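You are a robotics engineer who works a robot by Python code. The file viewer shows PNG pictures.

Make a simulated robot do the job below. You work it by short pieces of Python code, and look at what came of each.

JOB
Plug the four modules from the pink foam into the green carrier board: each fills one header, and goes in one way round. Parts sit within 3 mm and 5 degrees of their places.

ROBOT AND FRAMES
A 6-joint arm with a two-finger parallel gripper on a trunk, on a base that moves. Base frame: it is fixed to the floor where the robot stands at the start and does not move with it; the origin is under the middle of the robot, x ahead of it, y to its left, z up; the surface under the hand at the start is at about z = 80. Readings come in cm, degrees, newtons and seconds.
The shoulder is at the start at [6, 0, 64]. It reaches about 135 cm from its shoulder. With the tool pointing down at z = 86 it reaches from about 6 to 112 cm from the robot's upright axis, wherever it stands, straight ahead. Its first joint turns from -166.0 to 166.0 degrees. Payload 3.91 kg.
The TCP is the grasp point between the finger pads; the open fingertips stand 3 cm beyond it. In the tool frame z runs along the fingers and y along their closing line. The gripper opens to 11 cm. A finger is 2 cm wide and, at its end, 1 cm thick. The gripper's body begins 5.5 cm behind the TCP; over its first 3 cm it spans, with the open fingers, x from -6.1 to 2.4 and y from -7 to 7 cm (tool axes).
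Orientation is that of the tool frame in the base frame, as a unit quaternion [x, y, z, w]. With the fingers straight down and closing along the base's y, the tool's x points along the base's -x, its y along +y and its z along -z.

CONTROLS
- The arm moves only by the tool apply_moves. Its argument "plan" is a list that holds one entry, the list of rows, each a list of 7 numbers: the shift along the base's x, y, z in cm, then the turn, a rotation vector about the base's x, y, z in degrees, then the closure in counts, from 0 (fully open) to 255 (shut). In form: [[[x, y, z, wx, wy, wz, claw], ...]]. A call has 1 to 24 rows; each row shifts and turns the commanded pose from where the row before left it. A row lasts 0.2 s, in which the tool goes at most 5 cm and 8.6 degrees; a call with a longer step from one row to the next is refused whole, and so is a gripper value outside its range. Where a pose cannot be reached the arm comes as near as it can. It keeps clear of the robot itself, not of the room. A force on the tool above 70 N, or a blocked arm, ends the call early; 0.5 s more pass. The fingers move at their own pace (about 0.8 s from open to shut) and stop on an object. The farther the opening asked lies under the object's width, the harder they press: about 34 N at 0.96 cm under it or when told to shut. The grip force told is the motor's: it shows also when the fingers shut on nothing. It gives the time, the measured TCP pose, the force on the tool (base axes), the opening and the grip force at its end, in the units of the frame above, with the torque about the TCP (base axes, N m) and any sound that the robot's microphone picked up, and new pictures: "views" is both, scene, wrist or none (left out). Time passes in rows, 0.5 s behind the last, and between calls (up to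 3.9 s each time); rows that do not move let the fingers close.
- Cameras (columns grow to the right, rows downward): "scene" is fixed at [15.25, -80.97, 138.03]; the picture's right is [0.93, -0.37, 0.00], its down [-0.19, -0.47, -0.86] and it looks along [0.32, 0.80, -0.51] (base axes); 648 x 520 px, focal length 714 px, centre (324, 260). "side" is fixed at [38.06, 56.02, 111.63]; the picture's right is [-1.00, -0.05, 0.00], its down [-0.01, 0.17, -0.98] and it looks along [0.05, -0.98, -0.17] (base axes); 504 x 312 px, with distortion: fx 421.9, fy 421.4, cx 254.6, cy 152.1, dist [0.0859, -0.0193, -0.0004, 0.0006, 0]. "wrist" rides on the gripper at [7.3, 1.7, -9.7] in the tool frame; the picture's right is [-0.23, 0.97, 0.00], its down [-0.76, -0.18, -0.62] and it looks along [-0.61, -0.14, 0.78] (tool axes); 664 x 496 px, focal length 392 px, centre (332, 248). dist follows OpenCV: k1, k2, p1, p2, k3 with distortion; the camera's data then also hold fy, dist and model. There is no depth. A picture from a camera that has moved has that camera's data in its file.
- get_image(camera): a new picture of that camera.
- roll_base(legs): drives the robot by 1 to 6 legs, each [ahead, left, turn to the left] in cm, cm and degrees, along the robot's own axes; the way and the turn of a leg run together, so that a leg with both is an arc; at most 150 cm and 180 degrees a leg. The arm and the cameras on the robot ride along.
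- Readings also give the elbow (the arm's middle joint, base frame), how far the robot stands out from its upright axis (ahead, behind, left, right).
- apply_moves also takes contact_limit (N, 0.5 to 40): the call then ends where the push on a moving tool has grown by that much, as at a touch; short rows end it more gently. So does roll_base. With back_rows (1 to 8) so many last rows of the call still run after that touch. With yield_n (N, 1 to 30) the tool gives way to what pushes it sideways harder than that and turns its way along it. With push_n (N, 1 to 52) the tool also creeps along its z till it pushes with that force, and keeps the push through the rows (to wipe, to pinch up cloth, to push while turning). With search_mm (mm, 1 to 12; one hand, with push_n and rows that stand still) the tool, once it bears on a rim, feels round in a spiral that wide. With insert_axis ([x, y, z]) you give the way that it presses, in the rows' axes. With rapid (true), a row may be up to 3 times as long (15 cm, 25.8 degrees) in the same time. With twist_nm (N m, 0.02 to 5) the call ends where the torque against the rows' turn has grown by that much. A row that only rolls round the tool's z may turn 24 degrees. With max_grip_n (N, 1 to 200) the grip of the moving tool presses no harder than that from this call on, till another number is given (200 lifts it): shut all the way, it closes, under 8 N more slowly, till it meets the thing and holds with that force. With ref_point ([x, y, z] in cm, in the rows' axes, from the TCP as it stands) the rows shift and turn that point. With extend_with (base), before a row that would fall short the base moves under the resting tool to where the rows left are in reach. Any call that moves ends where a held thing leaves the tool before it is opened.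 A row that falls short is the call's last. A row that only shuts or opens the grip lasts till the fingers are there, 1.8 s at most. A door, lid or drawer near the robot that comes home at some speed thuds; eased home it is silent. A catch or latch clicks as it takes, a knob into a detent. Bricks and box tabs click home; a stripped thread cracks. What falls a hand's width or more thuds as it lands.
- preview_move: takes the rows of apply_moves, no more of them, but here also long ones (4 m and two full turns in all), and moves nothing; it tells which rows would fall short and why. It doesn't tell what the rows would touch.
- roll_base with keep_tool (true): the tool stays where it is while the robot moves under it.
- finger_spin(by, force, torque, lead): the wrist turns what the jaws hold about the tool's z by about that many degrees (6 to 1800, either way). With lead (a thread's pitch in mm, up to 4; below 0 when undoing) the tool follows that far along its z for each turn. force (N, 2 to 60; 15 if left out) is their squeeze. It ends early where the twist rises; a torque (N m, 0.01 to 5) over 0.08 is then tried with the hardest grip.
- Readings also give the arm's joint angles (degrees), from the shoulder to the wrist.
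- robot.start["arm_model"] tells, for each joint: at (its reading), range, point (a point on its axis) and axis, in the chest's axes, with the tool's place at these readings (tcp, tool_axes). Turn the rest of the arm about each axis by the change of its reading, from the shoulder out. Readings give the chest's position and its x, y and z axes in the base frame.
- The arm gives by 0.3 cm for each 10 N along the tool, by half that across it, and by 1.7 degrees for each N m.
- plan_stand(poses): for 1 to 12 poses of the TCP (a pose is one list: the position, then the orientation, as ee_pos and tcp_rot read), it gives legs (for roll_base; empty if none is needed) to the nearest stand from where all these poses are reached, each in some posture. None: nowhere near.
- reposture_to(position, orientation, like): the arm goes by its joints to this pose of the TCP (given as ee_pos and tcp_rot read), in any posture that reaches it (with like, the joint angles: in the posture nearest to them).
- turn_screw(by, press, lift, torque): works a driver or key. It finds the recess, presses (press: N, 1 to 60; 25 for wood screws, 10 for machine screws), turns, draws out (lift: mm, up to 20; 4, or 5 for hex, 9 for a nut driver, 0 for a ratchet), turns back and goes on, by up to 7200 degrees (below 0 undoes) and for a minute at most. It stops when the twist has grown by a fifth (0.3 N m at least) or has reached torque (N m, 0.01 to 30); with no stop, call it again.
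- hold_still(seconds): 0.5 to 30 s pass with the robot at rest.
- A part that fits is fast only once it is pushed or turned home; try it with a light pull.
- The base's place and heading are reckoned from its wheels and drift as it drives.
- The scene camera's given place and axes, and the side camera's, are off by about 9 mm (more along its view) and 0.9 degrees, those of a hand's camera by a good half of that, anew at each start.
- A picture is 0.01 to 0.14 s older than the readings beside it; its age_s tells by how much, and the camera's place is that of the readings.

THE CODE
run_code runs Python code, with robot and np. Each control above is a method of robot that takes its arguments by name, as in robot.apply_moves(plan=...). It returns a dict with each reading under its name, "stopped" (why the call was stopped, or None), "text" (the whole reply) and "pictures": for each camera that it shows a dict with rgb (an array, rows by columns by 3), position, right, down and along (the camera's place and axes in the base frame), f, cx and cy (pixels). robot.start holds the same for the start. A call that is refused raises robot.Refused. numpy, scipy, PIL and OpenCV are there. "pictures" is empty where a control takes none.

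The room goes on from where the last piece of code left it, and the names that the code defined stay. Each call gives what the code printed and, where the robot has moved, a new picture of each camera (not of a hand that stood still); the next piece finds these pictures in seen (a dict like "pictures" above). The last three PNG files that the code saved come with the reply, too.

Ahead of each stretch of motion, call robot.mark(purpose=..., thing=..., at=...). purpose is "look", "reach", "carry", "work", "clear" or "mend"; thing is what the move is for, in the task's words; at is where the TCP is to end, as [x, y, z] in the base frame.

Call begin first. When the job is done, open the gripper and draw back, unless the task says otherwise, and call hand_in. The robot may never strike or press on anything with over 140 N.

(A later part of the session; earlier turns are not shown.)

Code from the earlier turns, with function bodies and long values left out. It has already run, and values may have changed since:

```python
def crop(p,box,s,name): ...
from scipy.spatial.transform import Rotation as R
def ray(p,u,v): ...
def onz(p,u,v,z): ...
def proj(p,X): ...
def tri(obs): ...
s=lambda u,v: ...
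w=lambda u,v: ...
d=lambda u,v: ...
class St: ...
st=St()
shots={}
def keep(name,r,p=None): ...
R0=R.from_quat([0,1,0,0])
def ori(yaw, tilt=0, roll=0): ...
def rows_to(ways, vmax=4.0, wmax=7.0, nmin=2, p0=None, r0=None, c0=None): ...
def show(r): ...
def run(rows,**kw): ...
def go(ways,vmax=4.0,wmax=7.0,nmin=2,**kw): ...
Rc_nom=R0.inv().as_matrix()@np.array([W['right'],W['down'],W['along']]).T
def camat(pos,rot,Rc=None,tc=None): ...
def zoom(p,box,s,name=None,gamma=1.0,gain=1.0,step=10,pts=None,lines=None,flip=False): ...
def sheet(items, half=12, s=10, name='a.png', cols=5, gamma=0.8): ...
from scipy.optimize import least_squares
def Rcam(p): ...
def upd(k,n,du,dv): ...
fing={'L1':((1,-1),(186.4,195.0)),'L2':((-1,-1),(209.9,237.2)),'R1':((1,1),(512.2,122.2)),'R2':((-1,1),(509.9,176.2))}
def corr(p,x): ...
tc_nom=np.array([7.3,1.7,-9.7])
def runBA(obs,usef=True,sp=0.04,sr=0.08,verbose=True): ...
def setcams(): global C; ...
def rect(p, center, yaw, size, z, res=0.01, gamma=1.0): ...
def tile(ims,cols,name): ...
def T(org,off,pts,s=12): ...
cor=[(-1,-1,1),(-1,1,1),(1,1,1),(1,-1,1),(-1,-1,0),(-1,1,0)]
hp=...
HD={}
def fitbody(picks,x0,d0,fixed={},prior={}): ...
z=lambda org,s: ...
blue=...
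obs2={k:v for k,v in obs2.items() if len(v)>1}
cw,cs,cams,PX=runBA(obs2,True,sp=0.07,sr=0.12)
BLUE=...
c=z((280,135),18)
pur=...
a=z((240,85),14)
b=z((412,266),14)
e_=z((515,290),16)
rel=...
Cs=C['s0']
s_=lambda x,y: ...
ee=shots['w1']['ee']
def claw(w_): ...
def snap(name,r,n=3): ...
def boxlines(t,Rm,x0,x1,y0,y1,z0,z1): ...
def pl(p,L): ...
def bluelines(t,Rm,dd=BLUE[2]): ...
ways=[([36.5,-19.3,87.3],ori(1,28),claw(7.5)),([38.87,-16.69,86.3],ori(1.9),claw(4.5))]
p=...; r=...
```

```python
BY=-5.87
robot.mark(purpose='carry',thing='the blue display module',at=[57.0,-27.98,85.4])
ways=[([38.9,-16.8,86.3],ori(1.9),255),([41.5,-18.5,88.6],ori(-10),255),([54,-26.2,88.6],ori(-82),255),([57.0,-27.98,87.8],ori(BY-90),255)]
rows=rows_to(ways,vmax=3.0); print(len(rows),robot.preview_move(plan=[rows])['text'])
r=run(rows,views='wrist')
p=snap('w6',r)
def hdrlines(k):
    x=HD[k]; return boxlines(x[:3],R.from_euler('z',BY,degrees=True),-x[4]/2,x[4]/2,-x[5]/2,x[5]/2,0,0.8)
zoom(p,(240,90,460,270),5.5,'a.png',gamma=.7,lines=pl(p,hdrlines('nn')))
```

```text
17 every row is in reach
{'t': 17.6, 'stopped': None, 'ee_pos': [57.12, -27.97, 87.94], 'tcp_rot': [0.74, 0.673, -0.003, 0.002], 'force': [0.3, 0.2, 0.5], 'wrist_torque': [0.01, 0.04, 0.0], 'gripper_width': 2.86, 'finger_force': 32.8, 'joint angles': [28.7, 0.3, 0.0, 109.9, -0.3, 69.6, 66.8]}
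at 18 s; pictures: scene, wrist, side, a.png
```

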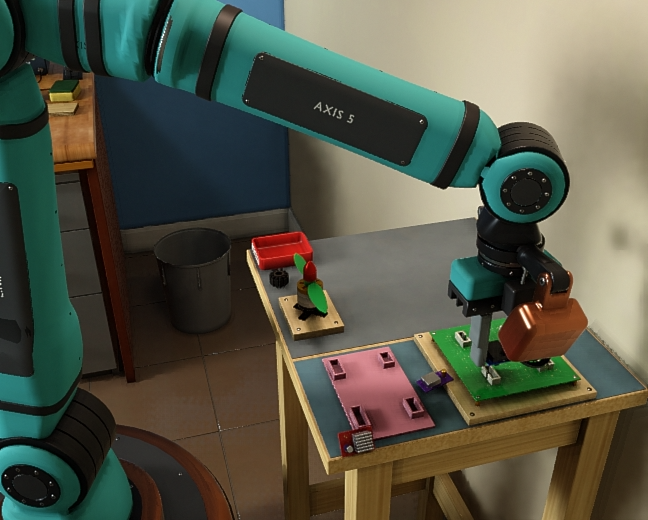

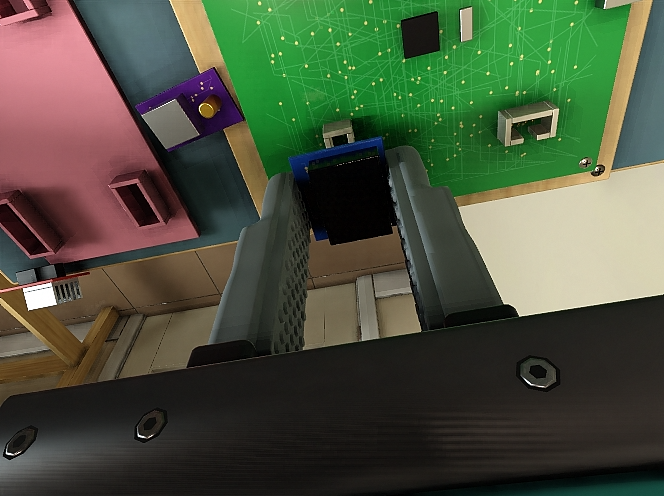

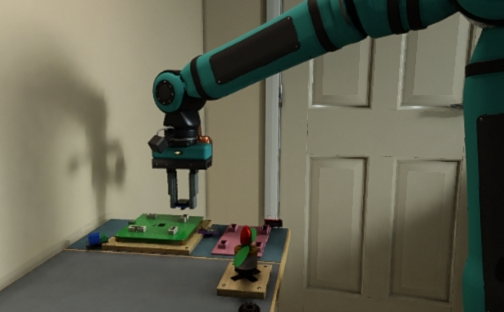

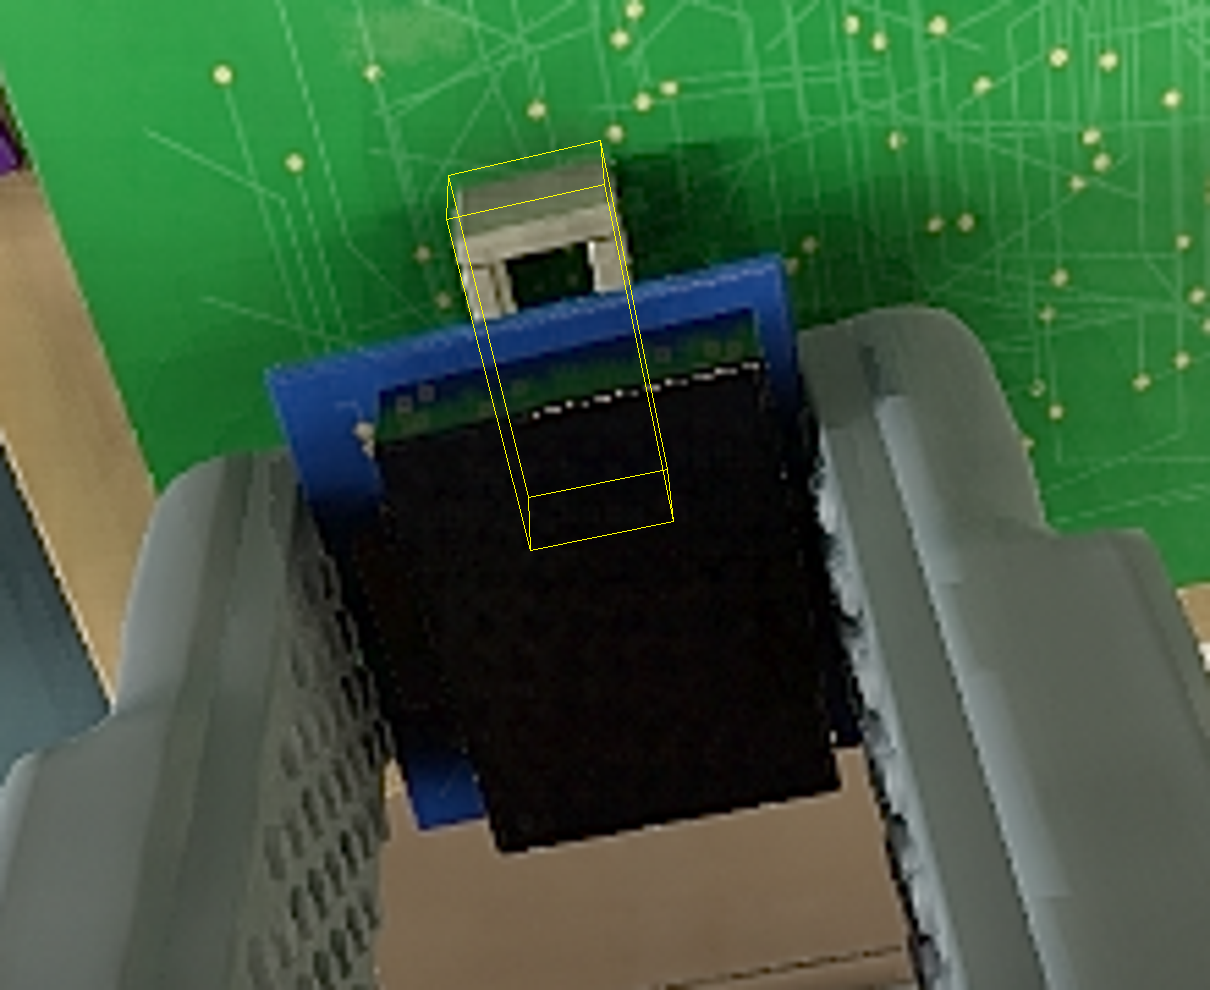

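```python
from scipy import ndimage as ndi
from scipy.spatial import cKDTree
ZC=82.0
BC=np.array([60.73,-24.77])
def vias(p):
    a=p['rgb'].astype(float); Rr=a[...,0]
    g=ndi.gaussian_filter(Rr,0.7)-ndi.median_filter(Rr,9)
    med=np.stack([ndi.median_filter(a[...,i],11) for i in range(3)],-1)
    green=(med[...,1]>med[...,0]*1.6)&(med[...,1]>med[...,2]*1.3)&(med[...,1]>50)
    green=ndi.binary_erosion(green,iterations=2)
    mx=(g==ndi.maximum_filter(g,5))&(g>38)&green
    out=[]
    for v,u in zip(*np.nonzero(mx)):
        if v<4 or u<4 or v>a.shape[0]-5 or u>a.shape[1]-5: continue
        if a[v,u,2]>0.85*a[v,u,0]: continue
        w_=np.clip(g[v-2:v+3,u-2:u+3]-0.35*g[v,u],0,None); yy,xx=np.mgrid[-2:3,-2:3]
        if np.clip(g[v-4:v+5,u-4:u+5]-0.5*g[v,u],0,None).sum()>1.3*np.clip(g[v-2:v+3,u-2:u+3]-0.5*g[v,u],0,None).sum(): continue
        out.append((u+.5+(w_*xx).sum()/w_.sum(),v+.5+(w_*yy).sum()/w_.sum()))
    out=np.array(out); X=np.array([onz(p,u,v,ZC) for u,v in out]); ok=(np.abs(X[:,:2]-BC).max(1)<6.6)
    return out[ok],X[ok]
def match(Xa,Xb,rad=0.35,tol=0.09):
    ta=cKDTree(Xa[:,:2]); D_=np.array([Xa[j,:2]-x[:2] for x in Xb for j in ta.query_ball_point(x[:2],rad)])
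    sh=D_[np.argmax([(np.linalg.norm(D_-d_,axis=1)<0.06).sum() for d_ in D_])]
    Y=Xb[:,:2]+sh
    for it_ in range(4):
        d_,j=ta.query(Y); ok=d_<tol*(1.5 if it_<2 else 1)
        A=np.c_[Xb[:,:2]-BC,np.ones(len(Xb))]; Y=A@np.linalg.lstsq(A[ok],Xa[j[ok],:2],rcond=None)[0]
    return [(jj,i) for i,jj in enumerate(j) if ok[i]],sh
VI={n:vias(C[n]) for n in ('w1','w0','w6','w2')}
for n in VI: print(n,len(VI[n][0]))
for n in ('w0','w6','w2'):
    m,sh=match(VI['w1'][1],VI[n][1]); print(n,len(m),sh)
a6=z((240,90),5.5)
sheet([('h',p,*a6(456,190)),('h',p,*a6(612,157)),('h',p,*a6(457,236)),('h',p,*a6(617,202)),('csfn',p,585,162.5),('wsfn',p,597.5,170.5),('chip',p,420.5,35),('fn',p,503,118),('fn',p,559,107),('fn',p,555,137),('fn',p,503,146.5),('ant',p,206.5,110.5),
('b',p,*a6(267,378)),('b',p,*a6(782,264)),('b',p,*a6(418,832)),('b',p,*a6(373,447)),('b',p,*a6(765,364)),('b',p,*a6(841,790)),('b',p,*a6(499,856)),('b',p,*a6(378,390)),('b',p,*a6(755,308))],10,11,'a.png',6,gamma=.6)
```

```text
Traceback (most recent call last):
  File "code20", line 30, in <module>
    VI={n:vias(C[n]) for n in ('w1','w0','w6','w2')}
          ~~~~^^^^^^
  File "code20", line 20, in vias
    out=np.array(out); X=np.array([onz(p,u,v,ZC) for u,v in out]); ok=(np.abs(X[:,:2]-BC).max(1)<6.6)
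                                                                              ~^^^^^^
IndexError: too many indices for array: array is 1-dimensional, but 2 were indexed
at 18 s; pictures: none, as the robot has not moved
```

```python
def vias(p,th=22):
    a=p['rgb'].astype(float); Rr=a[...,0]
    g=ndi.gaussian_filter(Rr,0.7)-ndi.median_filter(Rr,9)
    med=np.stack([ndi.median_filter(a[...,i],11) for i in range(3)],-1)
    green=(med[...,1]>med[...,0]*1.5)&(med[...,1]>med[...,2]*1.3)&(med[...,1]>40)
    green=ndi.binary_erosion(green,iterations=2)
    mx=(g==ndi.maximum_filter(g,5))&(g>th)&green
    out=[]
    for v,u in zip(*np.nonzero(mx)):
        if v<4 or u<4 or v>a.shape[0]-5 or u>a.shape[1]-5: continue
        w_=np.clip(g[v-2:v+3,u-2:u+3]-0.35*g[v,u],0,None); yy,xx=np.mgrid[-2:3,-2:3]
        if np.clip(g[v-4:v+5,u-4:u+5]-0.5*g[v,u],0,None).sum()>1.3*np.clip(g[v-2:v+3,u-2:u+3]-0.5*g[v,u],0,None).sum(): continue
        out.append((u+.5+(w_*xx).sum()/w_.sum(),v+.5+(w_*yy).sum()/w_.sum()))
    out=np.array(out).reshape(-1,2); X=np.array([onz(p,u,v,ZC) for u,v in out]).reshape(-1,3); ok=(np.abs(X[:,:2]-BC).max(1)<6.6)
    return out[ok],X[ok]
VI={n:vias(C[n]) for n in ('w1','w0','w6','w2')}
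for n in VI: print(n,len(VI[n][0]))
for n in ('w0','w6','w2'):
    if len(VI[n][0])>8: m,sh=match(VI['w1'][1],VI[n][1]); print(n,len(m),sh)
p=C['w6']; a6=z((240,90),5.5)
sheet([('h',p,*a6(456,190)),('h',p,*a6(612,157)),('h',p,*a6(457,236)),('h',p,*a6(617,202)),('csfn',p,585,162.5),('wsfn',p,597.5,170.5),('chip',p,420.5,35),('fn',p,503,118),('fn',p,559,107),('fn',p,555,137),('fn',p,503,146.5),('ant',p,206.5,110.5),
('b',p,*a6(267,378)),('b',p,*a6(782,264)),('b',p,*a6(418,832)),('b',p,*a6(373,447)),('b',p,*a6(765,364)),('b',p,*a6(841,790)),('b',p,*a6(499,856)),('b',p,*a6(378,390)),('b',p,*a6(755,308))],10,11,'a.png',6,gamma=.6)
```

```text
w1 88
w0 46
w6 99
w2 25
w0 33 [ 0.004 -0.003]
w6 42 [-0.016  0.137]
w2 13 [-0.047 -0.025]
at 18 s; pictures: a.png
```

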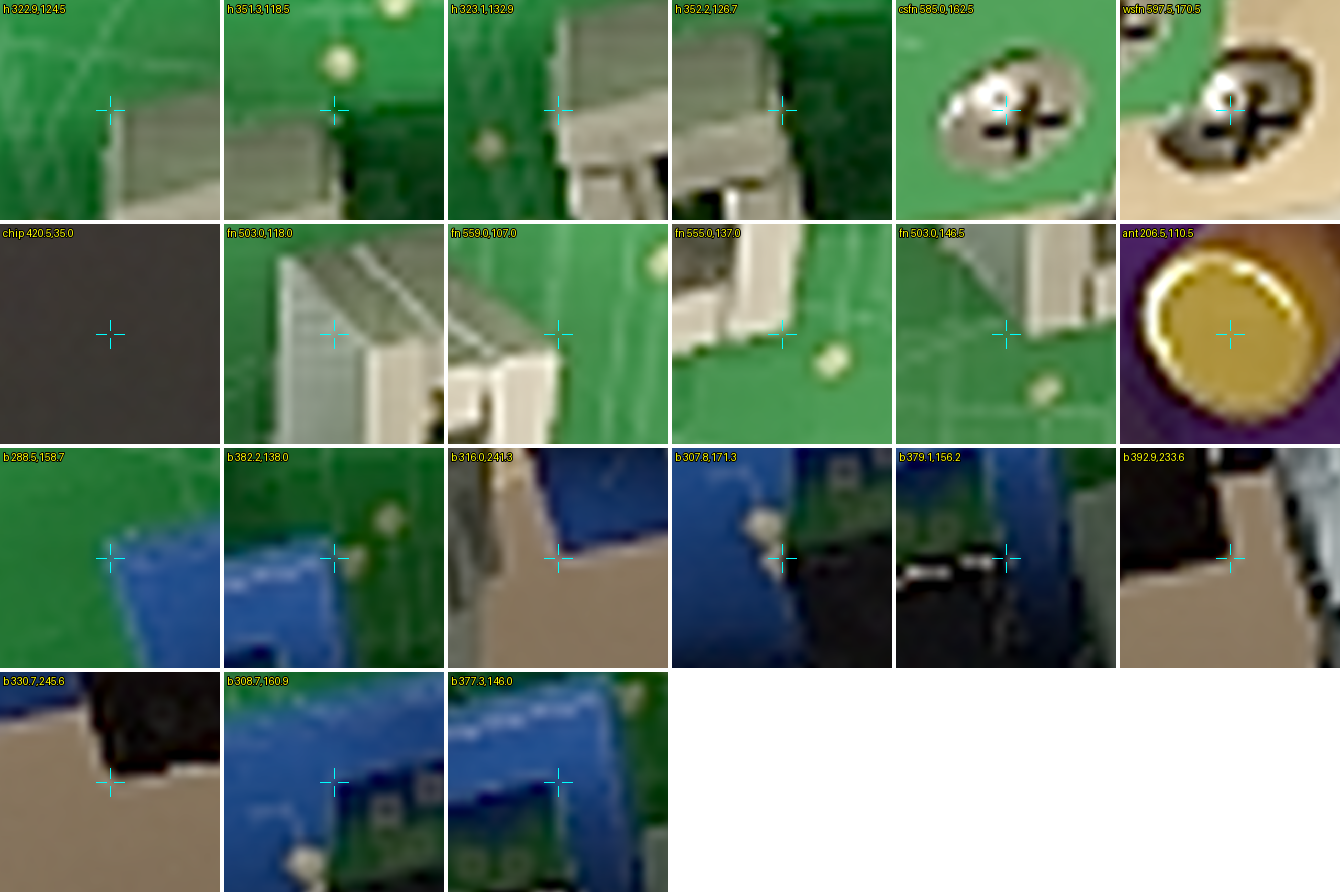

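```python
from scipy.sparse import lil_matrix
hob=[(k,n,cor[i],q) for k,o in hp.items() for n,uv in o.items() for i,q in enumerate(uv)]
hob+=[('nn','w6',(-1,1,0),(323.1,124.7)),('nn','w6',(1,1,0),(351.0,119.2)),('nn','w6',(-1,1,1),(322.9,133.2)),('nn','w6',(1,1,1),(351.9,126.8)),
('fn','w6',(-1,1,1),(505.8,118.9)),('fn','w6',(1,1,1),(559.2,108.5)),('fn','w6',(1,-1,1),(556.0,136.3)),('fn','w6',(-1,-1,1),(504.9,146.9)),('fn','w6',(-1,1,0),(498.1,110.8))]
obs3={k:dict(v) for k,v in obs2.items() if k[0]!='h'}
obs3['cs_fn']['w6']=(585.6,163.0); obs3['ws_fn']['w6']=(598,170.5)
for n,e,uv in pur: obs3.setdefault('p'+e,{})[n]=uv
obs3['p(ax,0,ah)']['w6']=(206.4,110.6)
obs3={k:v for k,v in obs3.items() if len(v)>1}
VM=dict(X=VI['w1'][1].copy(),ob=[('w1',i,uv) for i,uv in enumerate(VI['w1'][0])])
def addvias(n,rad=0.35):
    uv,X=vias(C[n]); m,sh=match(VM['X'],X,rad); used={i for j,i in m}
    VM['ob']+=[(n,j,uv[i]) for j,i in m]
    A=np.c_[X[:,:2]-BC,np.ones(len(X))]; ii=[i for j,i in m]; jj=[j for j,i in m]
    Y=A@np.linalg.lstsq(A[ii],VM['X'][jj,:2],rcond=None)[0]
    dd_,_=cKDTree(VM['X'][:,:2]).query(Y)
    for i in range(len(X)):
        if i not in used and dd_[i]>0.2:
            VM['ob'].append((n,len(VM['X']),uv[i])); VM['X']=np.r_[VM['X'],[[*Y[i],ZC]]]
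    print(n,'matched',len(m),'of',len(X),sh)
for n in ('w6','w0','w2'): addvias(n)
HK=['nn','np','fn','fp']
def BA2(sp=0.07,sr=0.13):
    global cw,cs,cams,PX,ZC,BY,EE
    names=list(obs3); cnt=np.bincount([j for n,j,uv in VM['ob']],minlength=len(VM['X'])); vid=np.nonzero(cnt>1)[0]; vmap={j:i for i,j in enumerate(vid)}
    ws=sorted({n for o in obs3.values() for n in o if n[0]=='w'}|{n for n,j,uv in VM['ob']}|{h[1] for h in hob})
    X0=np.array([tri([(C[n],*uv) for n,uv in obs3[k].items()])[0] for k in names])
    nh=15+6*len(ws); npnt=nh+4+12; nv=npnt+3*len(names)
    x0=np.r_[cw,cs,1,5.5,3,np.zeros(6*len(ws)),ZC,BY,1.09,.8,np.array([[HD[k][0],HD[k][1],max(HD[k][4:6])] for k in HK]).ravel(),X0.ravel(),VM['X'][vid,:2].ravel()]
    O={n:([],[],[]) for n in ws+['s0']}
    for i,k in enumerate(names):
        for n,uv in obs3[k].items(): O[n][0].append(i);O[n][1].append(uv);O[n][2].append(0.4)
    for n,j,uv in VM['ob']:
        if j in vmap: O[n][0].append(len(names)+vmap[j]);O[n][1].append(uv);O[n][2].append(0.3)
    for i,(k,n,c_,uv) in enumerate(hob): O[n][0].append(len(names)+len(vid)+i);O[n][1].append(uv);O[n][2].append(0.3)
    hk=np.array([HK.index(h[0]) for h in hob]); hc=np.array([h[2] for h in hob],float)
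    def res(x,det=False):
        cw_,cs_,fg,e=x[:6],x[6:12],x[12:15],x[15:nh].reshape(-1,6); zc,by,hw,hh=x[nh:nh+4]; H=x[nh+4:npnt].reshape(4,3)
        dims=np.array([[hw,H[0,2]],[hw,H[1,2]],[H[2,2],hw],[H[3,2],hw]])/2
        HP=np.c_[H[hk,:2],np.full(len(hk),zc)]+R.from_euler('z',by,degrees=True).apply(hc*np.c_[dims[hk],np.full(len(hk),hh)])
        ALL=np.r_[x[npnt:nv].reshape(-1,3),np.c_[x[nv:].reshape(-1,2),np.full(len(vid),zc)],HP]
        cm={n:corr(corr(shots[n],e[i]*[0,0,0,1,1,1]+np.r_[e[i,:3]+np.cross(np.radians(e[i,3:]),-TCPc),0,0,0]),cw_) for i,n in enumerate(ws)}; cm['s0']=corr(shots['s0'],cs_)
        out=[((proj(cm[n],ALL[o[0]])-o[1])/np.array(o[2])[:,None]).ravel() for n,o in O.items()]
        if det: return cm,dict(zip(O,out)),dims,H
        ct=corr(camat([0,0,0],R.identity()),cw_)
        out+=[(proj(ct,[a*fg[0],b*fg[1],fg[2]])[0]-uv)/0.5 for k,((a,b),uv) in fing.items()]
        out+=[(fg-[1,5.5,3])/[.1,.05,.1],cw_/.5,cs_/[.7,.7,1,.7,.7,.7],(e/np.array([sp]*3+[sr]*3)).ravel()]
        return np.concatenate(out)
    so=least_squares(res,x0,loss='soft_l1',f_scale=1.5,max_nfev=25); x=so.x
    cams,rs,dims,H=res(x,True); cw,cs=x[:6],x[6:12]; ZC,BY=x[nh:nh+2]; EE=dict(zip(ws,x[15:nh].reshape(-1,6)))
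    for i,k in enumerate(HK): HD[k]=np.array([*H[i,:2],ZC,BY,*(2*dims[i]),x[nh+3]])
    VM['X'][vid,:2]=x[nv:].reshape(-1,2); VM['X'][:,2]=ZC; PX=dict(zip(names,x[npnt:nv].reshape(-1,3))); setcams()
    print('cw',cw,'fg',x[12:15],'\nrms',{n:round(float(np.sqrt(np.mean(v**2))),2) for n,v in rs.items()})
    for n in ws: print(n,EE[n])
    for k in HK: print(k,HD[k])
TCPc=Rc_nom.T@(-tc_nom)
import time; t0=time.time(); BA2(); print(time.time()-t0)
def toolcam(): return corr(camat([0,0,0],R.identity()),cw)
def toolpose(n):
    ct=toolcam(); Rw=Rcam(C[n])@Rcam(ct).T; return C[n]['position']-Rw@ct['position'],R.from_matrix(Rw)
def inhand(picks,dd,x0,prior={}):
    # module frame in the upright hand frame (tool turned by R0)
    ct=corr(camat([0,0,0],R0),cw)
    def f(x):
        Rm=R.from_euler('ZYX',x[3:6],degrees=True)
        return np.concatenate([(proj(ct,x[:3]+Rm.apply(eval(e,{},dd)))[0]-uv)/0.4 for e,uv in picks]+[[(x[i]-m)/sd] for i,(m,sd) in prior.items()])
    so=least_squares(f,x0,loss='soft_l1'); print('in hand',so.x,'sd',np.sqrt(np.diag(np.linalg.inv(so.jac.T@so.jac))),'max px',np.abs(so.fun[:2*len(picks)]).max()*.4)
    return R0.inv().apply(so.x[:3]),R0.inv()*R.from_euler('ZYX',so.x[3:6],degrees=True)
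bp=[('(-L/2,-W/2,0)',(288.6,158.9)),('(-L/2,W/2,0)',(382.0,138.2)),('(L/2,-W/2,0)',(316.5,241.2)),('(-dl/2,d0,dh)',(308.0,170.8)),('(-dl/2,d1,dh)',(378.4,156.4)),('(dl/2,d1,dh)',(393.1,233.6)),('(dl/2,d0,dh)',(330.3,245.2)),('(-dl/2,d0,0)',(308.6,161.2)),('(-dl/2,d1,0)',(377.0,145.8))]
BLUE=fitbody(blue,[39,-16,81,-10,0,0],dict(L=3.2,W=2.8,t=.16,l=1.8,w=.5,h=1.0,py=0,kd=.12,dl=2.8,d0=-.7,d1=1.2,dh=.6),fixed=dict(k=.3))
inhand(bp,BLUE[2],[0,0,-2.4,0,0,0])
G=inhand(bp,BLUE[2],[0,0,-2.4,0,0,0],{2:(-2.43,.07),4:(0,.5),5:(0,.5)})
tp,tr=toolpose('w6'); print('tool',tp,(tr*R0.inv()).as_euler('ZYX',degrees=True),'read',st.pos)
print('plug bottom',tp+tr.apply(G[0]+G[1].apply([0,0,-.94])),(tr*G[1]).as_euler('ZYX',degrees=True))
```

```text
w6 matched 42 of 99 [-0.016  0.137]
w0 matched 40 of 46 [ 0.003 -0.031]
w2 matched 17 of 25 [-0.073  0.023]
cw [-0.483  0.089  0.943 -0.115  0.02   0.424] fg [0.97  5.548 3.001] 
rms {'w0': 0.58, 'w1': 0.5, 'w2': 0.6, 'w3': 0.31, 'w6': 0.46, 's0': 0.63}
w0 [ 0.028  0.001  0.01  -0.058  0.082 -0.019]
w1 [-0.    -0.021 -0.083  0.056 -0.002  0.065]
w2 [ 0.001  0.021  0.024  0.03  -0.043  0.065]
w3 [-0.127  0.012  0.022 -0.023  0.013 -0.075]
w6 [-0.011 -0.07  -0.014  0.007 -0.053  0.029]
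nn [ 57.045 -28.02   82.069  -5.938   1.093   2.62    0.821]
np [ 57.599 -20.845  82.069  -5.938   1.093   2.237   0.821]
fn [ 63.955 -28.95   82.069  -5.938   1.831   1.093   0.821]
fp [ 64.556 -21.385  82.069  -5.938   3.024   1.093   0.821]
10.527928590774536
pos [ 38.883 -16.702  80.835] ypr [ 1.876  0.02  -0.062] {'L': np.float64(3.422), 'W': np.float64(2.977), 't': np.float64(0.147), 'l': np.float64(2.122), 'w': np.float64(0.581), 'h': np.float64(0.956), 'py': np.float64(-0.002), 'kd': np.float64(0.199), 'dl': np.float64(2.944), 'd0': np.float64(-0.873), 'd1': np.float64(1.293), 'dh': np.float64(0.67), 'k': 0.3}
resid [('w2', '(L/2,-W/2,0)', [0.4, 1.0]), ('w3', '(-dl/2,d0,0)', [-0.1, -1.1])]
in hand [-0.007 -0.01  -2.389  0.076  0.44   1.137] sd [0.027 0.008 0.044 0.222 0.528 0.522] max px 0.6113415987495046
in hand [ 0.006 -0.015 -2.41  -0.046  0.207  0.701] sd [0.022 0.009 0.036 0.229 0.393 0.492] max px 0.6164535027846227
tool [ 57.067 -27.924  87.875] [-95.291  -0.252  -0.133] read [ 57.12 -27.97  87.94]
plug bottom [ 57.055 -27.94   84.525] [-95.337  -0.045   0.568]
at 18 s; pictures: none, as the robot has not moved
```

```python
def plan_insert(n,G,k,yaw,gap=0.0):
    tp,tr=toolpose(n); pb=tp+tr.apply(G[0]+G[1].apply([0,0,-.94])); Rm=tr*G[1]
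    dR=R.from_euler('z',yaw,degrees=True)*Rm.inv(); tgt=np.array([HD[k][0],HD[k][1],ZC+HD[k][6]+gap])
    dp=tgt-(tp+dR.apply(pb-tp)); print('plug',pb,Rm.as_euler('ZYX',degrees=True),'dp',dp,'dR',np.degrees(dR.as_rotvec()))
    return dp,np.degrees(dR.as_rotvec())
dp,dw=plan_insert('w6',G,'nn',BY-90); dw[:2]*=0.5
z_rim=st.pos[2]+dp[2]; print('rim at TCP z',z_rim)
rows=[[dp[0]/2,dp[1]/2,-0.5,*(dw/2),255],[dp[0]/2,dp[1]/2,-0.5,*(dw/2),255],[0,0,dp[2]+1.3,0,0,0,255]]+[[0,0,-0.15,0,0,0,255]]*8
rows=[[float(a) for a in x] for x in rows]
r=run(rows,contact_limit=6,views='wrist'); print('depth',z_rim-st.pos[2]); print(r['text'])
```

```text
plug [ 57.055 -27.94   84.525] [-95.337  -0.045   0.568] dp [ 0.023 -0.086 -1.635] dR [ 0.101  0.561 -0.601]
rim at TCP z 86.30515345505835
{'t': 19.9, 'stopped': "stopped in row 9: the force on the tool changed by as much as was asked; the commanded pose now lies on the row's line, as far along as the tool got", 'ee_pos': [57.05, -28.08, 86.16], 'tcp_rot': [0.743, 0.67, -0.004, 0.001], 'force': [-0.9, -3.1, 0.0], 'wrist_torque': [-0.11, 0.04, 0.0], 'gripper_width': 2.86, 'finger_force': 32.7, 'joint angles': [28.6, 0.8, 0.0, 111.2, -0.5, 67.8, 67.4]}
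depth 0.14515345505834887
t: 19.9
ee_pos: [57.05, -28.08, 86.16]
tcp_rot: [0.743, 0.67, -0.004, 0.001]
force: [-0.9, -3.1, 0.0]
wrist_torque: [-0.11, 0.04, 0.0]
gripper_width: 2.86
finger_force: 32.7
joint angles: [28.6, 0.8, 0.0, 111.2, -0.5, 67.8, 67.4]
elbow: [10.71, -2.7, 123.22]
joints allow a turn about the tool's z of: [100.0, -240.0]
robot x, y, heading: [0.06, -0.04, 0.4]
stands out: [63.8, 30.5, 30.5, 39.6]
chest position: [6.24, -0.16, 63.94]
chest axes: [[1.0, -0.0001, -0.0027], [0.0001, 1.0, 0.0012], [0.0027, -0.0013, 1.0]]
stopped in row 9: the force on the tool changed by as much as was asked; the commanded pose now lies on the row's line, as far along as the tool got
at 20 s; pictures: scene, wrist, side
```

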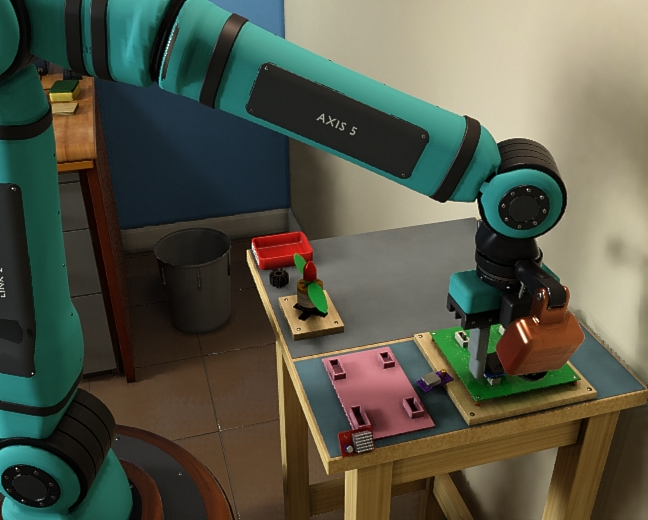

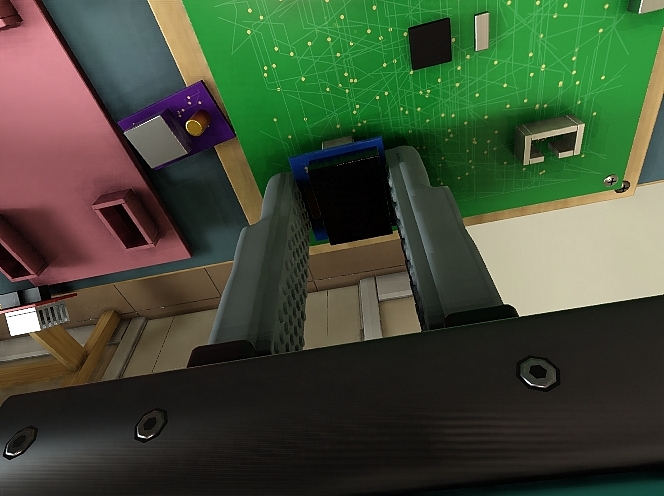

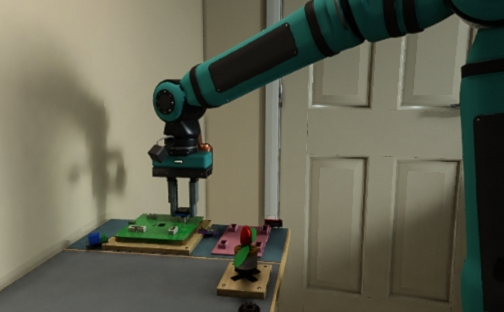

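```python
def register(n,sp=0.08,sr=0.13,rad=0.4):
    uv,X=vias(C[n]); m,sh=match(VM['X'],X,rad); jj=[j for j,i in m]; ii=[i for j,i in m]
    def cm(e): return corr(corr(shots[n],np.r_[e[:3]+np.cross(np.radians(e[3:]),-TCPc),e[3:]]),cw)
    so=least_squares(lambda e:np.r_[((proj(cm(e),VM['X'][jj])-uv[ii])/0.35).ravel(),e/np.array([sp]*3+[sr]*3)],np.zeros(6),loss='soft_l1')
    cams[n]=cm(so.x); setcams(); print(n,'matched',len(m),'rms px',np.sqrt(np.mean(so.fun[:-6]**2))*.35,'e',so.x)
def plugstate(n,G,k):
    tp,tr=toolpose(n); pb=tp+tr.apply(G[0]+G[1].apply([0,0,-.94]))
    print('plug - header top',pb-[HD[k][0],HD[k][1],ZC+HD[k][6]],'ypr',(tr*G[1]).as_euler('ZYX',degrees=True),'tool',tp)
def handlines(G,fn):
    return pl(toolcam(),fn(*G))
p=snap('w7',r); register('w7'); plugstate('w7',G,'nn')
tile([zoom(C['w6'],(270,110,410,260),4.6,gamma=.55,lines=handlines(G,bluelines)),zoom(C['w7'],(270,110,410,260),4.6,gamma=.55,lines=handlines(G,bluelines)+pl(C['w7'],hdrlines('nn')))],2,'a.png')
zoom(seen['scene'],(460,345,530,400),14,'b.png',gamma=.6)
```

```text
w7 matched 93 rms px 0.5136359161228119 e [-0.03  -0.098 -0.015  0.019  0.001 -0.023]
plug - header top [-0.018  0.034 -0.104] ypr [-95.771  -0.243   0.491] tool [ 57.045 -27.958  86.136]
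at 20 s; pictures: a.png, b.png
```

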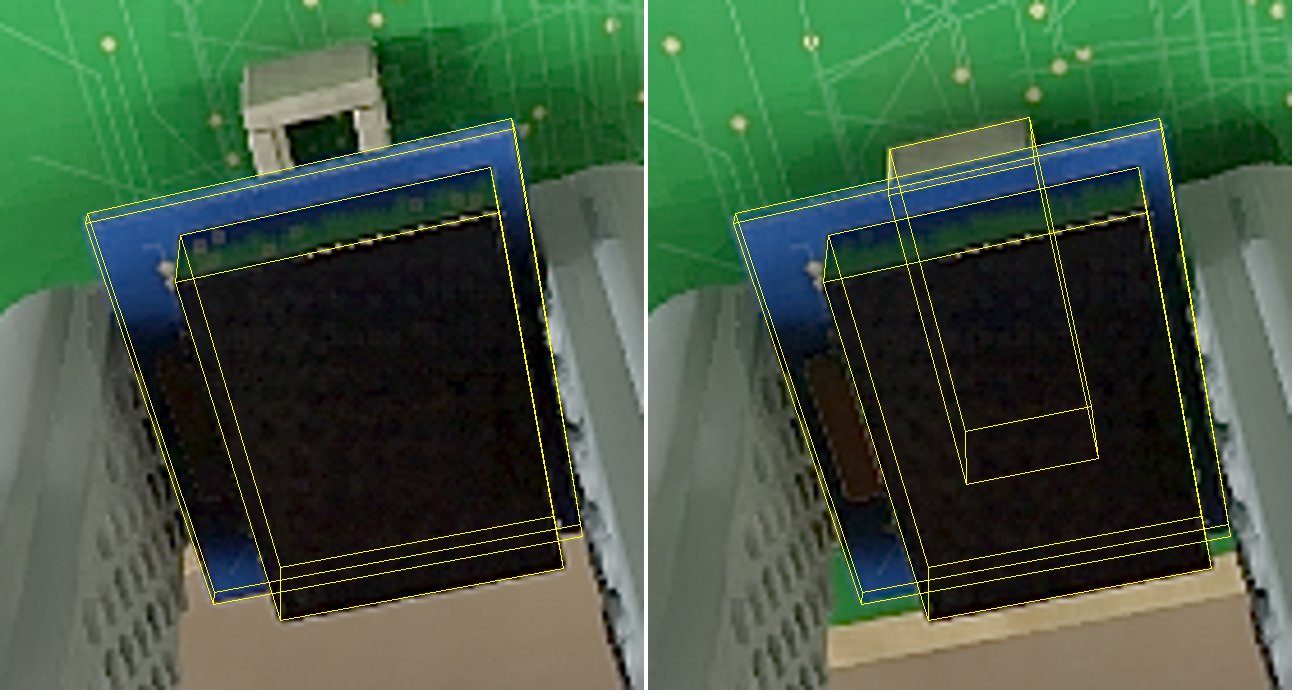

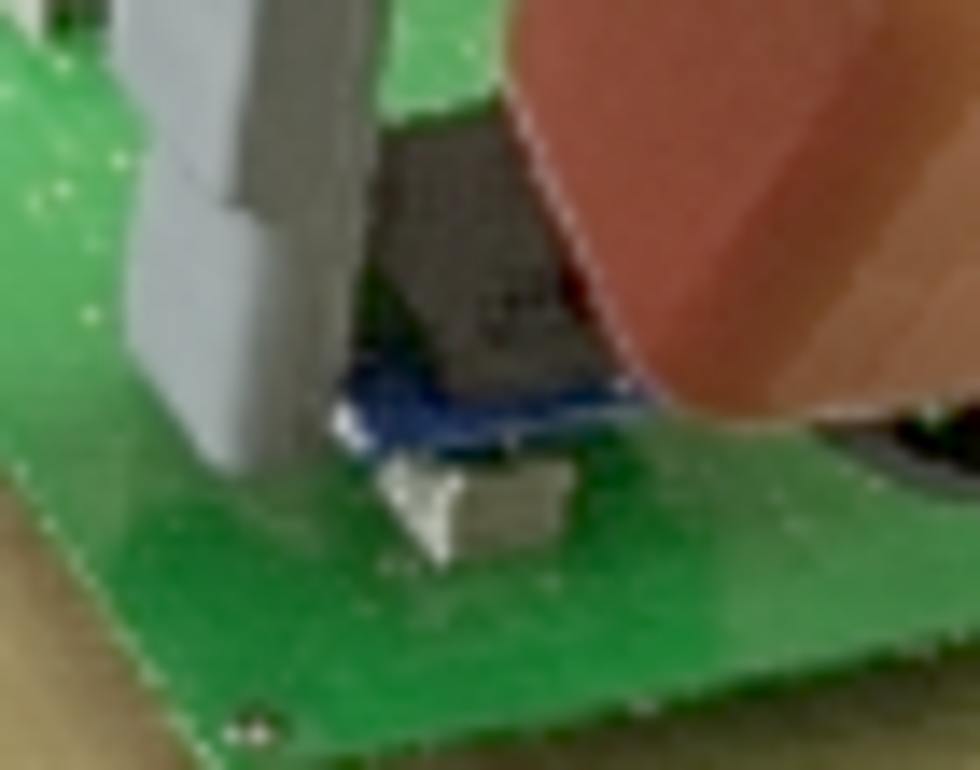

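```python
robot.mark(purpose='work',thing='the blue display module, pressed into its header',at=[57.05,-28.1,85.45])
r=run([[0,-0.05,0,0,0,0,255]]+[[0,0,0,0,0,0,255]]*6,push_n=20,views='wrist'); print(r['text'])
p=snap('w8',r); register('w8'); plugstate('w8',G,'nn')
zoom(C['w8'],(270,110,410,260),6,'a.png',gamma=.55,lines=handlines(G,bluelines)+pl(C['w8'],hdrlines('nn')))
```

```text
{'t': 21.6, 'stopped': None, 'ee_pos': [57.11, -28.02, 85.38], 'tcp_rot': [0.743, 0.67, -0.002, 0.001], 'force': [-1.9, -2.4, 17.6], 'wrist_torque': [-0.01, 0.1, 0.0], 'gripper_width': 2.86, 'finger_force': 32.3, 'joint angles': [28.7, 1.2, 0.0, 111.7, -0.4, 67.0, 67.3]}
  >> heard: snap
t: 21.6
ee_pos: [57.11, -28.02, 85.38]
tcp_rot: [0.743, 0.67, -0.002, 0.001]
force: [-1.9, -2.4, 17.6]
mean force: [-1.75, -2.87, 12.64]
wrist_torque: [-0.01, 0.1, 0.0]
gripper_width: 2.86
finger_force: 32.3
joint angles: [28.7, 1.2, 0.0, 111.7, -0.4, 67.0, 67.3]
elbow: [11.06, -2.57, 122.93]
joints allow a turn about the tool's z of: [100.0, -240.0]
robot x, y, heading: [0.06, -0.04, 0.4]
stands out: [63.8, 30.5, 30.5, 39.7]
chest position: [6.06, -0.09, 63.91]
chest axes: [[1.0, 0.0, -0.0018], [0.0, 1.0, 0.0008], [0.0018, -0.0008, 1.0]]
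heard: snap
w8 matched 84 rms px 0.5254412125227352 e [-0.002 -0.035 -0.134  0.045 -0.048 -0.065]
plug - header top [-0.018  0.008 -0.803] ypr [-95.779  -0.126   0.512] tool [ 57.043 -27.991  85.437]
at 22 s; pictures: scene, wrist, side, a.png
```

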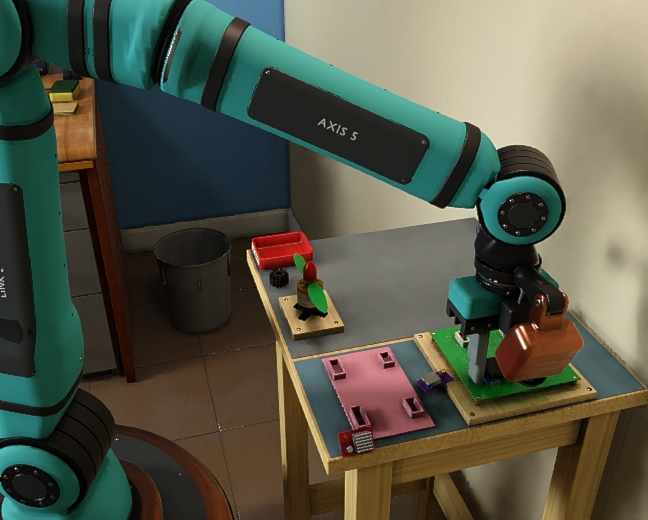

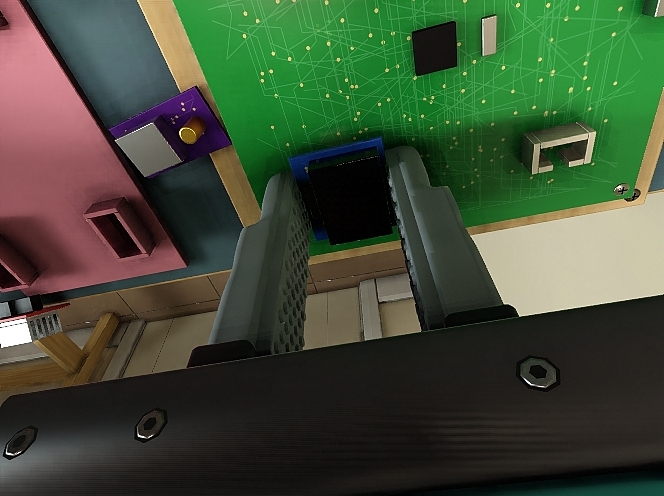

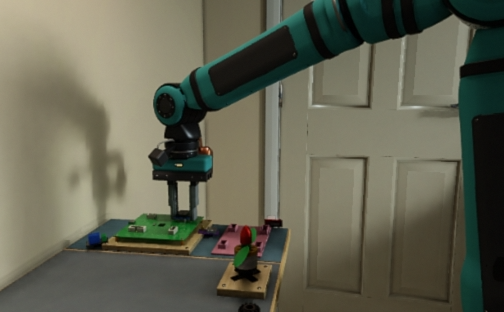

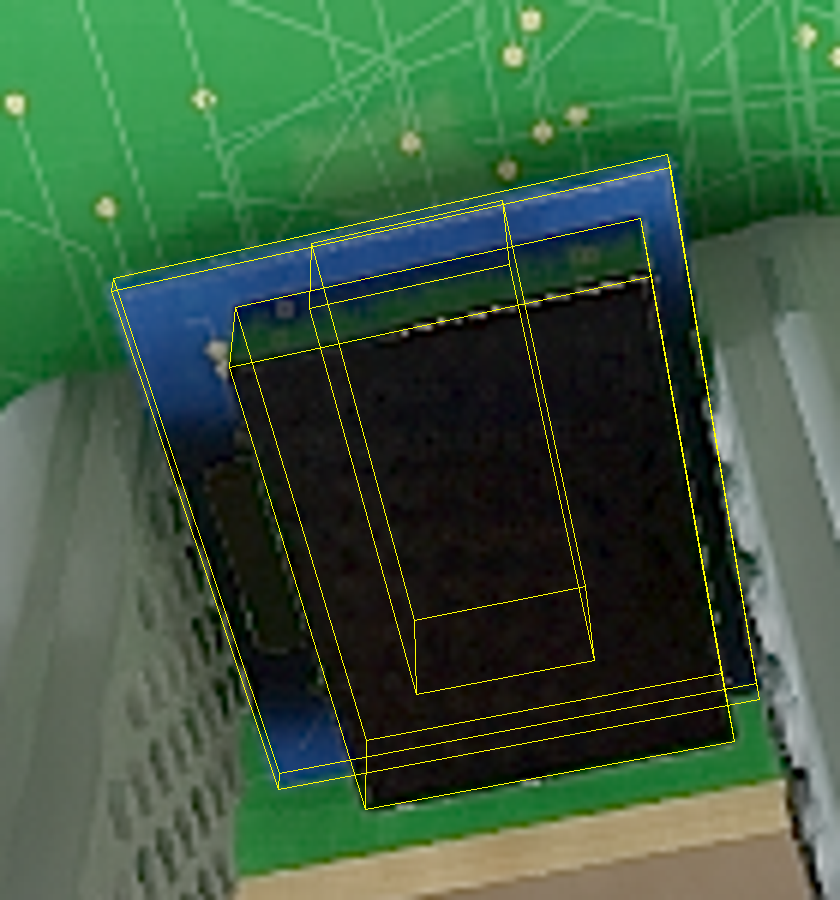

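```python
r=run([[0,0,0.35,0,0,0,255],[0,0,0.3,0,0,0,255],[0,0,0,0,0,0,255],[0,0,0,0,0,0,255]],views='wrist'); print(r.get('mean force'))
p=snap('w9',r); register('w9'); plugstate('w9',G,'nn')
ct=toolcam(); print(ct['position'])
def camw(pos,rot): return corr(camat(pos,rot),cw)
tgt=[50,-22.3,85.6]; c=camw(tgt,ori(-90,50)); print(c['position'],proj(c,[51.5,-24.8,80.3]))
ways=[(st.pos+[0,0,2.8],st.rot,claw(4.3)),([53,-24.5,88],ori(-92,25),claw(4.3)),(tgt,ori(-90,50),claw(4.3))]
print(robot.preview_move(plan=[rows_to(ways,vmax=3)])['text'])
```

```text
{'t': 22.4, 'stopped': None, 'ee_pos': [57.13, -28.03, 85.38], 'tcp_rot': [0.743, 0.67, -0.004, -0.002], 'force': [-4.8, -0.9, 3.4], 'wrist_torque': [0.07, 0.11, -0.02], 'gripper_width': 2.86, 'finger_force': 31.5, 'joint angles': [28.7, 1.2, 0.0, 111.6, -0.4, 67.3, 67.3]}
[-5.01, -0.63, 4.06]
w9 matched 86 rms px 0.526011951855584 e [ 0.081 -0.032 -0.102  0.09  -0.06  -0.043]
plug - header top [-0.018  0.009 -0.807] ypr [-95.788   0.059   0.268] tool [ 57.057 -28.002  85.433]
[ 6.771  1.079 -9.018]
[ 51.079 -11.04   86.21 ] [[370.505  83.923]]
every row is in reach
at 22 s; pictures: scene, wrist, side
```

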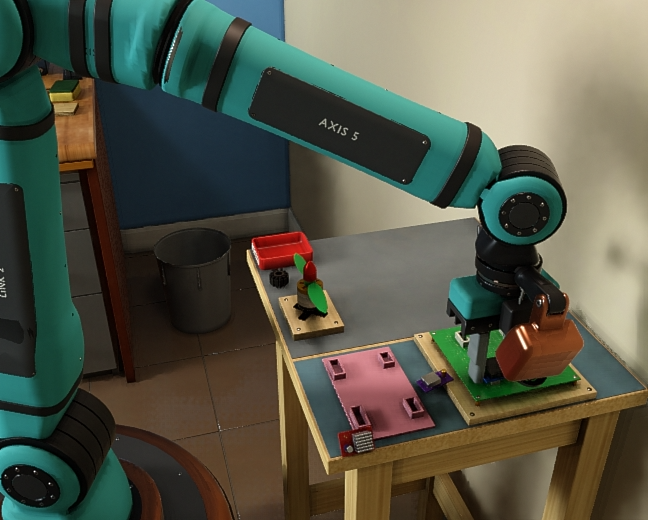

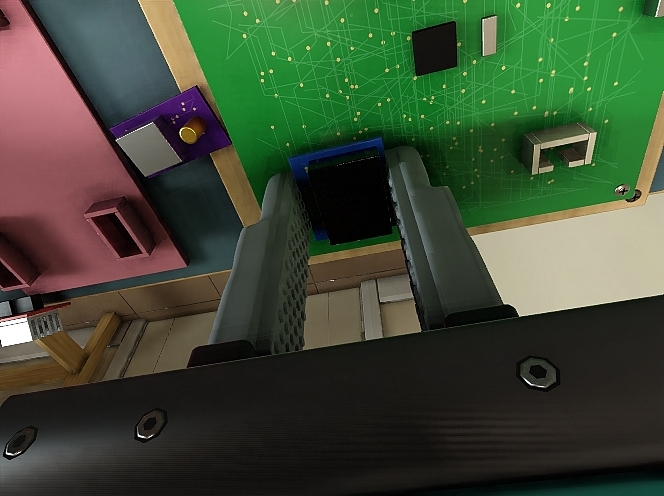

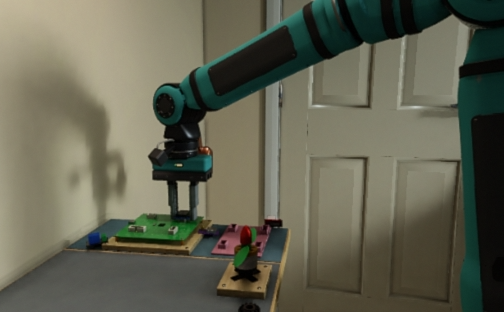

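```python
r=run([[-0.07,0,0.35,0,0,0,255],[0,0,0,0,0,0,255],[0,0,0,0,0,0,255]]); print(r.get('mean force'))
if abs(st.pos[2]-85.4)<0.2:
    robot.mark(purpose='clear',thing='the blue display module',at=[57.1,-28,88.2])
    r=run([[0,0,0,0,0,0,claw(4.3)],[0,0,0.8,0,0,0,claw(4.3)],[0,0,1.6,0,0,0,claw(4.3)]])
    robot.mark(purpose='look',thing="the purple module's plug and key rib",at=tgt)
    r=go([([53.5,-25,88],ori(-92,22),claw(4.3)),(tgt,ori(-90,50),claw(4.3))],vmax=3,views='wrist')
    p=snap('w10',r,5)
    zoom(p,(290,40,450,140),8,'a.png',gamma=.45)
```

```text
{'t': 23.1, 'stopped': None, 'ee_pos': [57.12, -28.03, 85.38], 'tcp_rot': [0.743, 0.669, -0.003, -0.001], 'force': [-0.8, -2.9, -4.3], 'wrist_torque': [-0.04, 0.02, -0.02], 'gripper_width': 2.86, 'finger_force': 32.8, 'joint angles': [28.7, 1.1, 0.0, 111.7, -0.3, 67.2, 67.3]}
[-1.45, -2.08, -3.33]
{'t': 24.9, 'stopped': None, 'ee_pos': [56.97, -28.01, 87.94], 'tcp_rot': [0.743, 0.669, -0.001, -0.001], 'force': [-0.2, 0.1, 0.7], 'wrist_torque': [-0.03, 0.01, 0.01], 'gripper_width': 4.3, 'finger_force': 0.1, 'joint angles': [28.8, 0.3, 0.0, 109.8, -0.2, 69.8, 67.2]}
{'t': 27.9, 'stopped': None, 'ee_pos': [50.0, -22.37, 85.72], 'tcp_rot': [0.639, 0.642, -0.3, 0.299], 'force': [0.1, -0.1, 0.5], 'wrist_torque': [-0.02, 0.01, 0.04], 'gripper_width': 4.3, 'finger_force': 0.0, 'joint angles': [8.6, -9.2, 0.0, 130.2, -57.1, 64.6, 110.2]}
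at 28 s; pictures: scene, wrist, side, a.png
```

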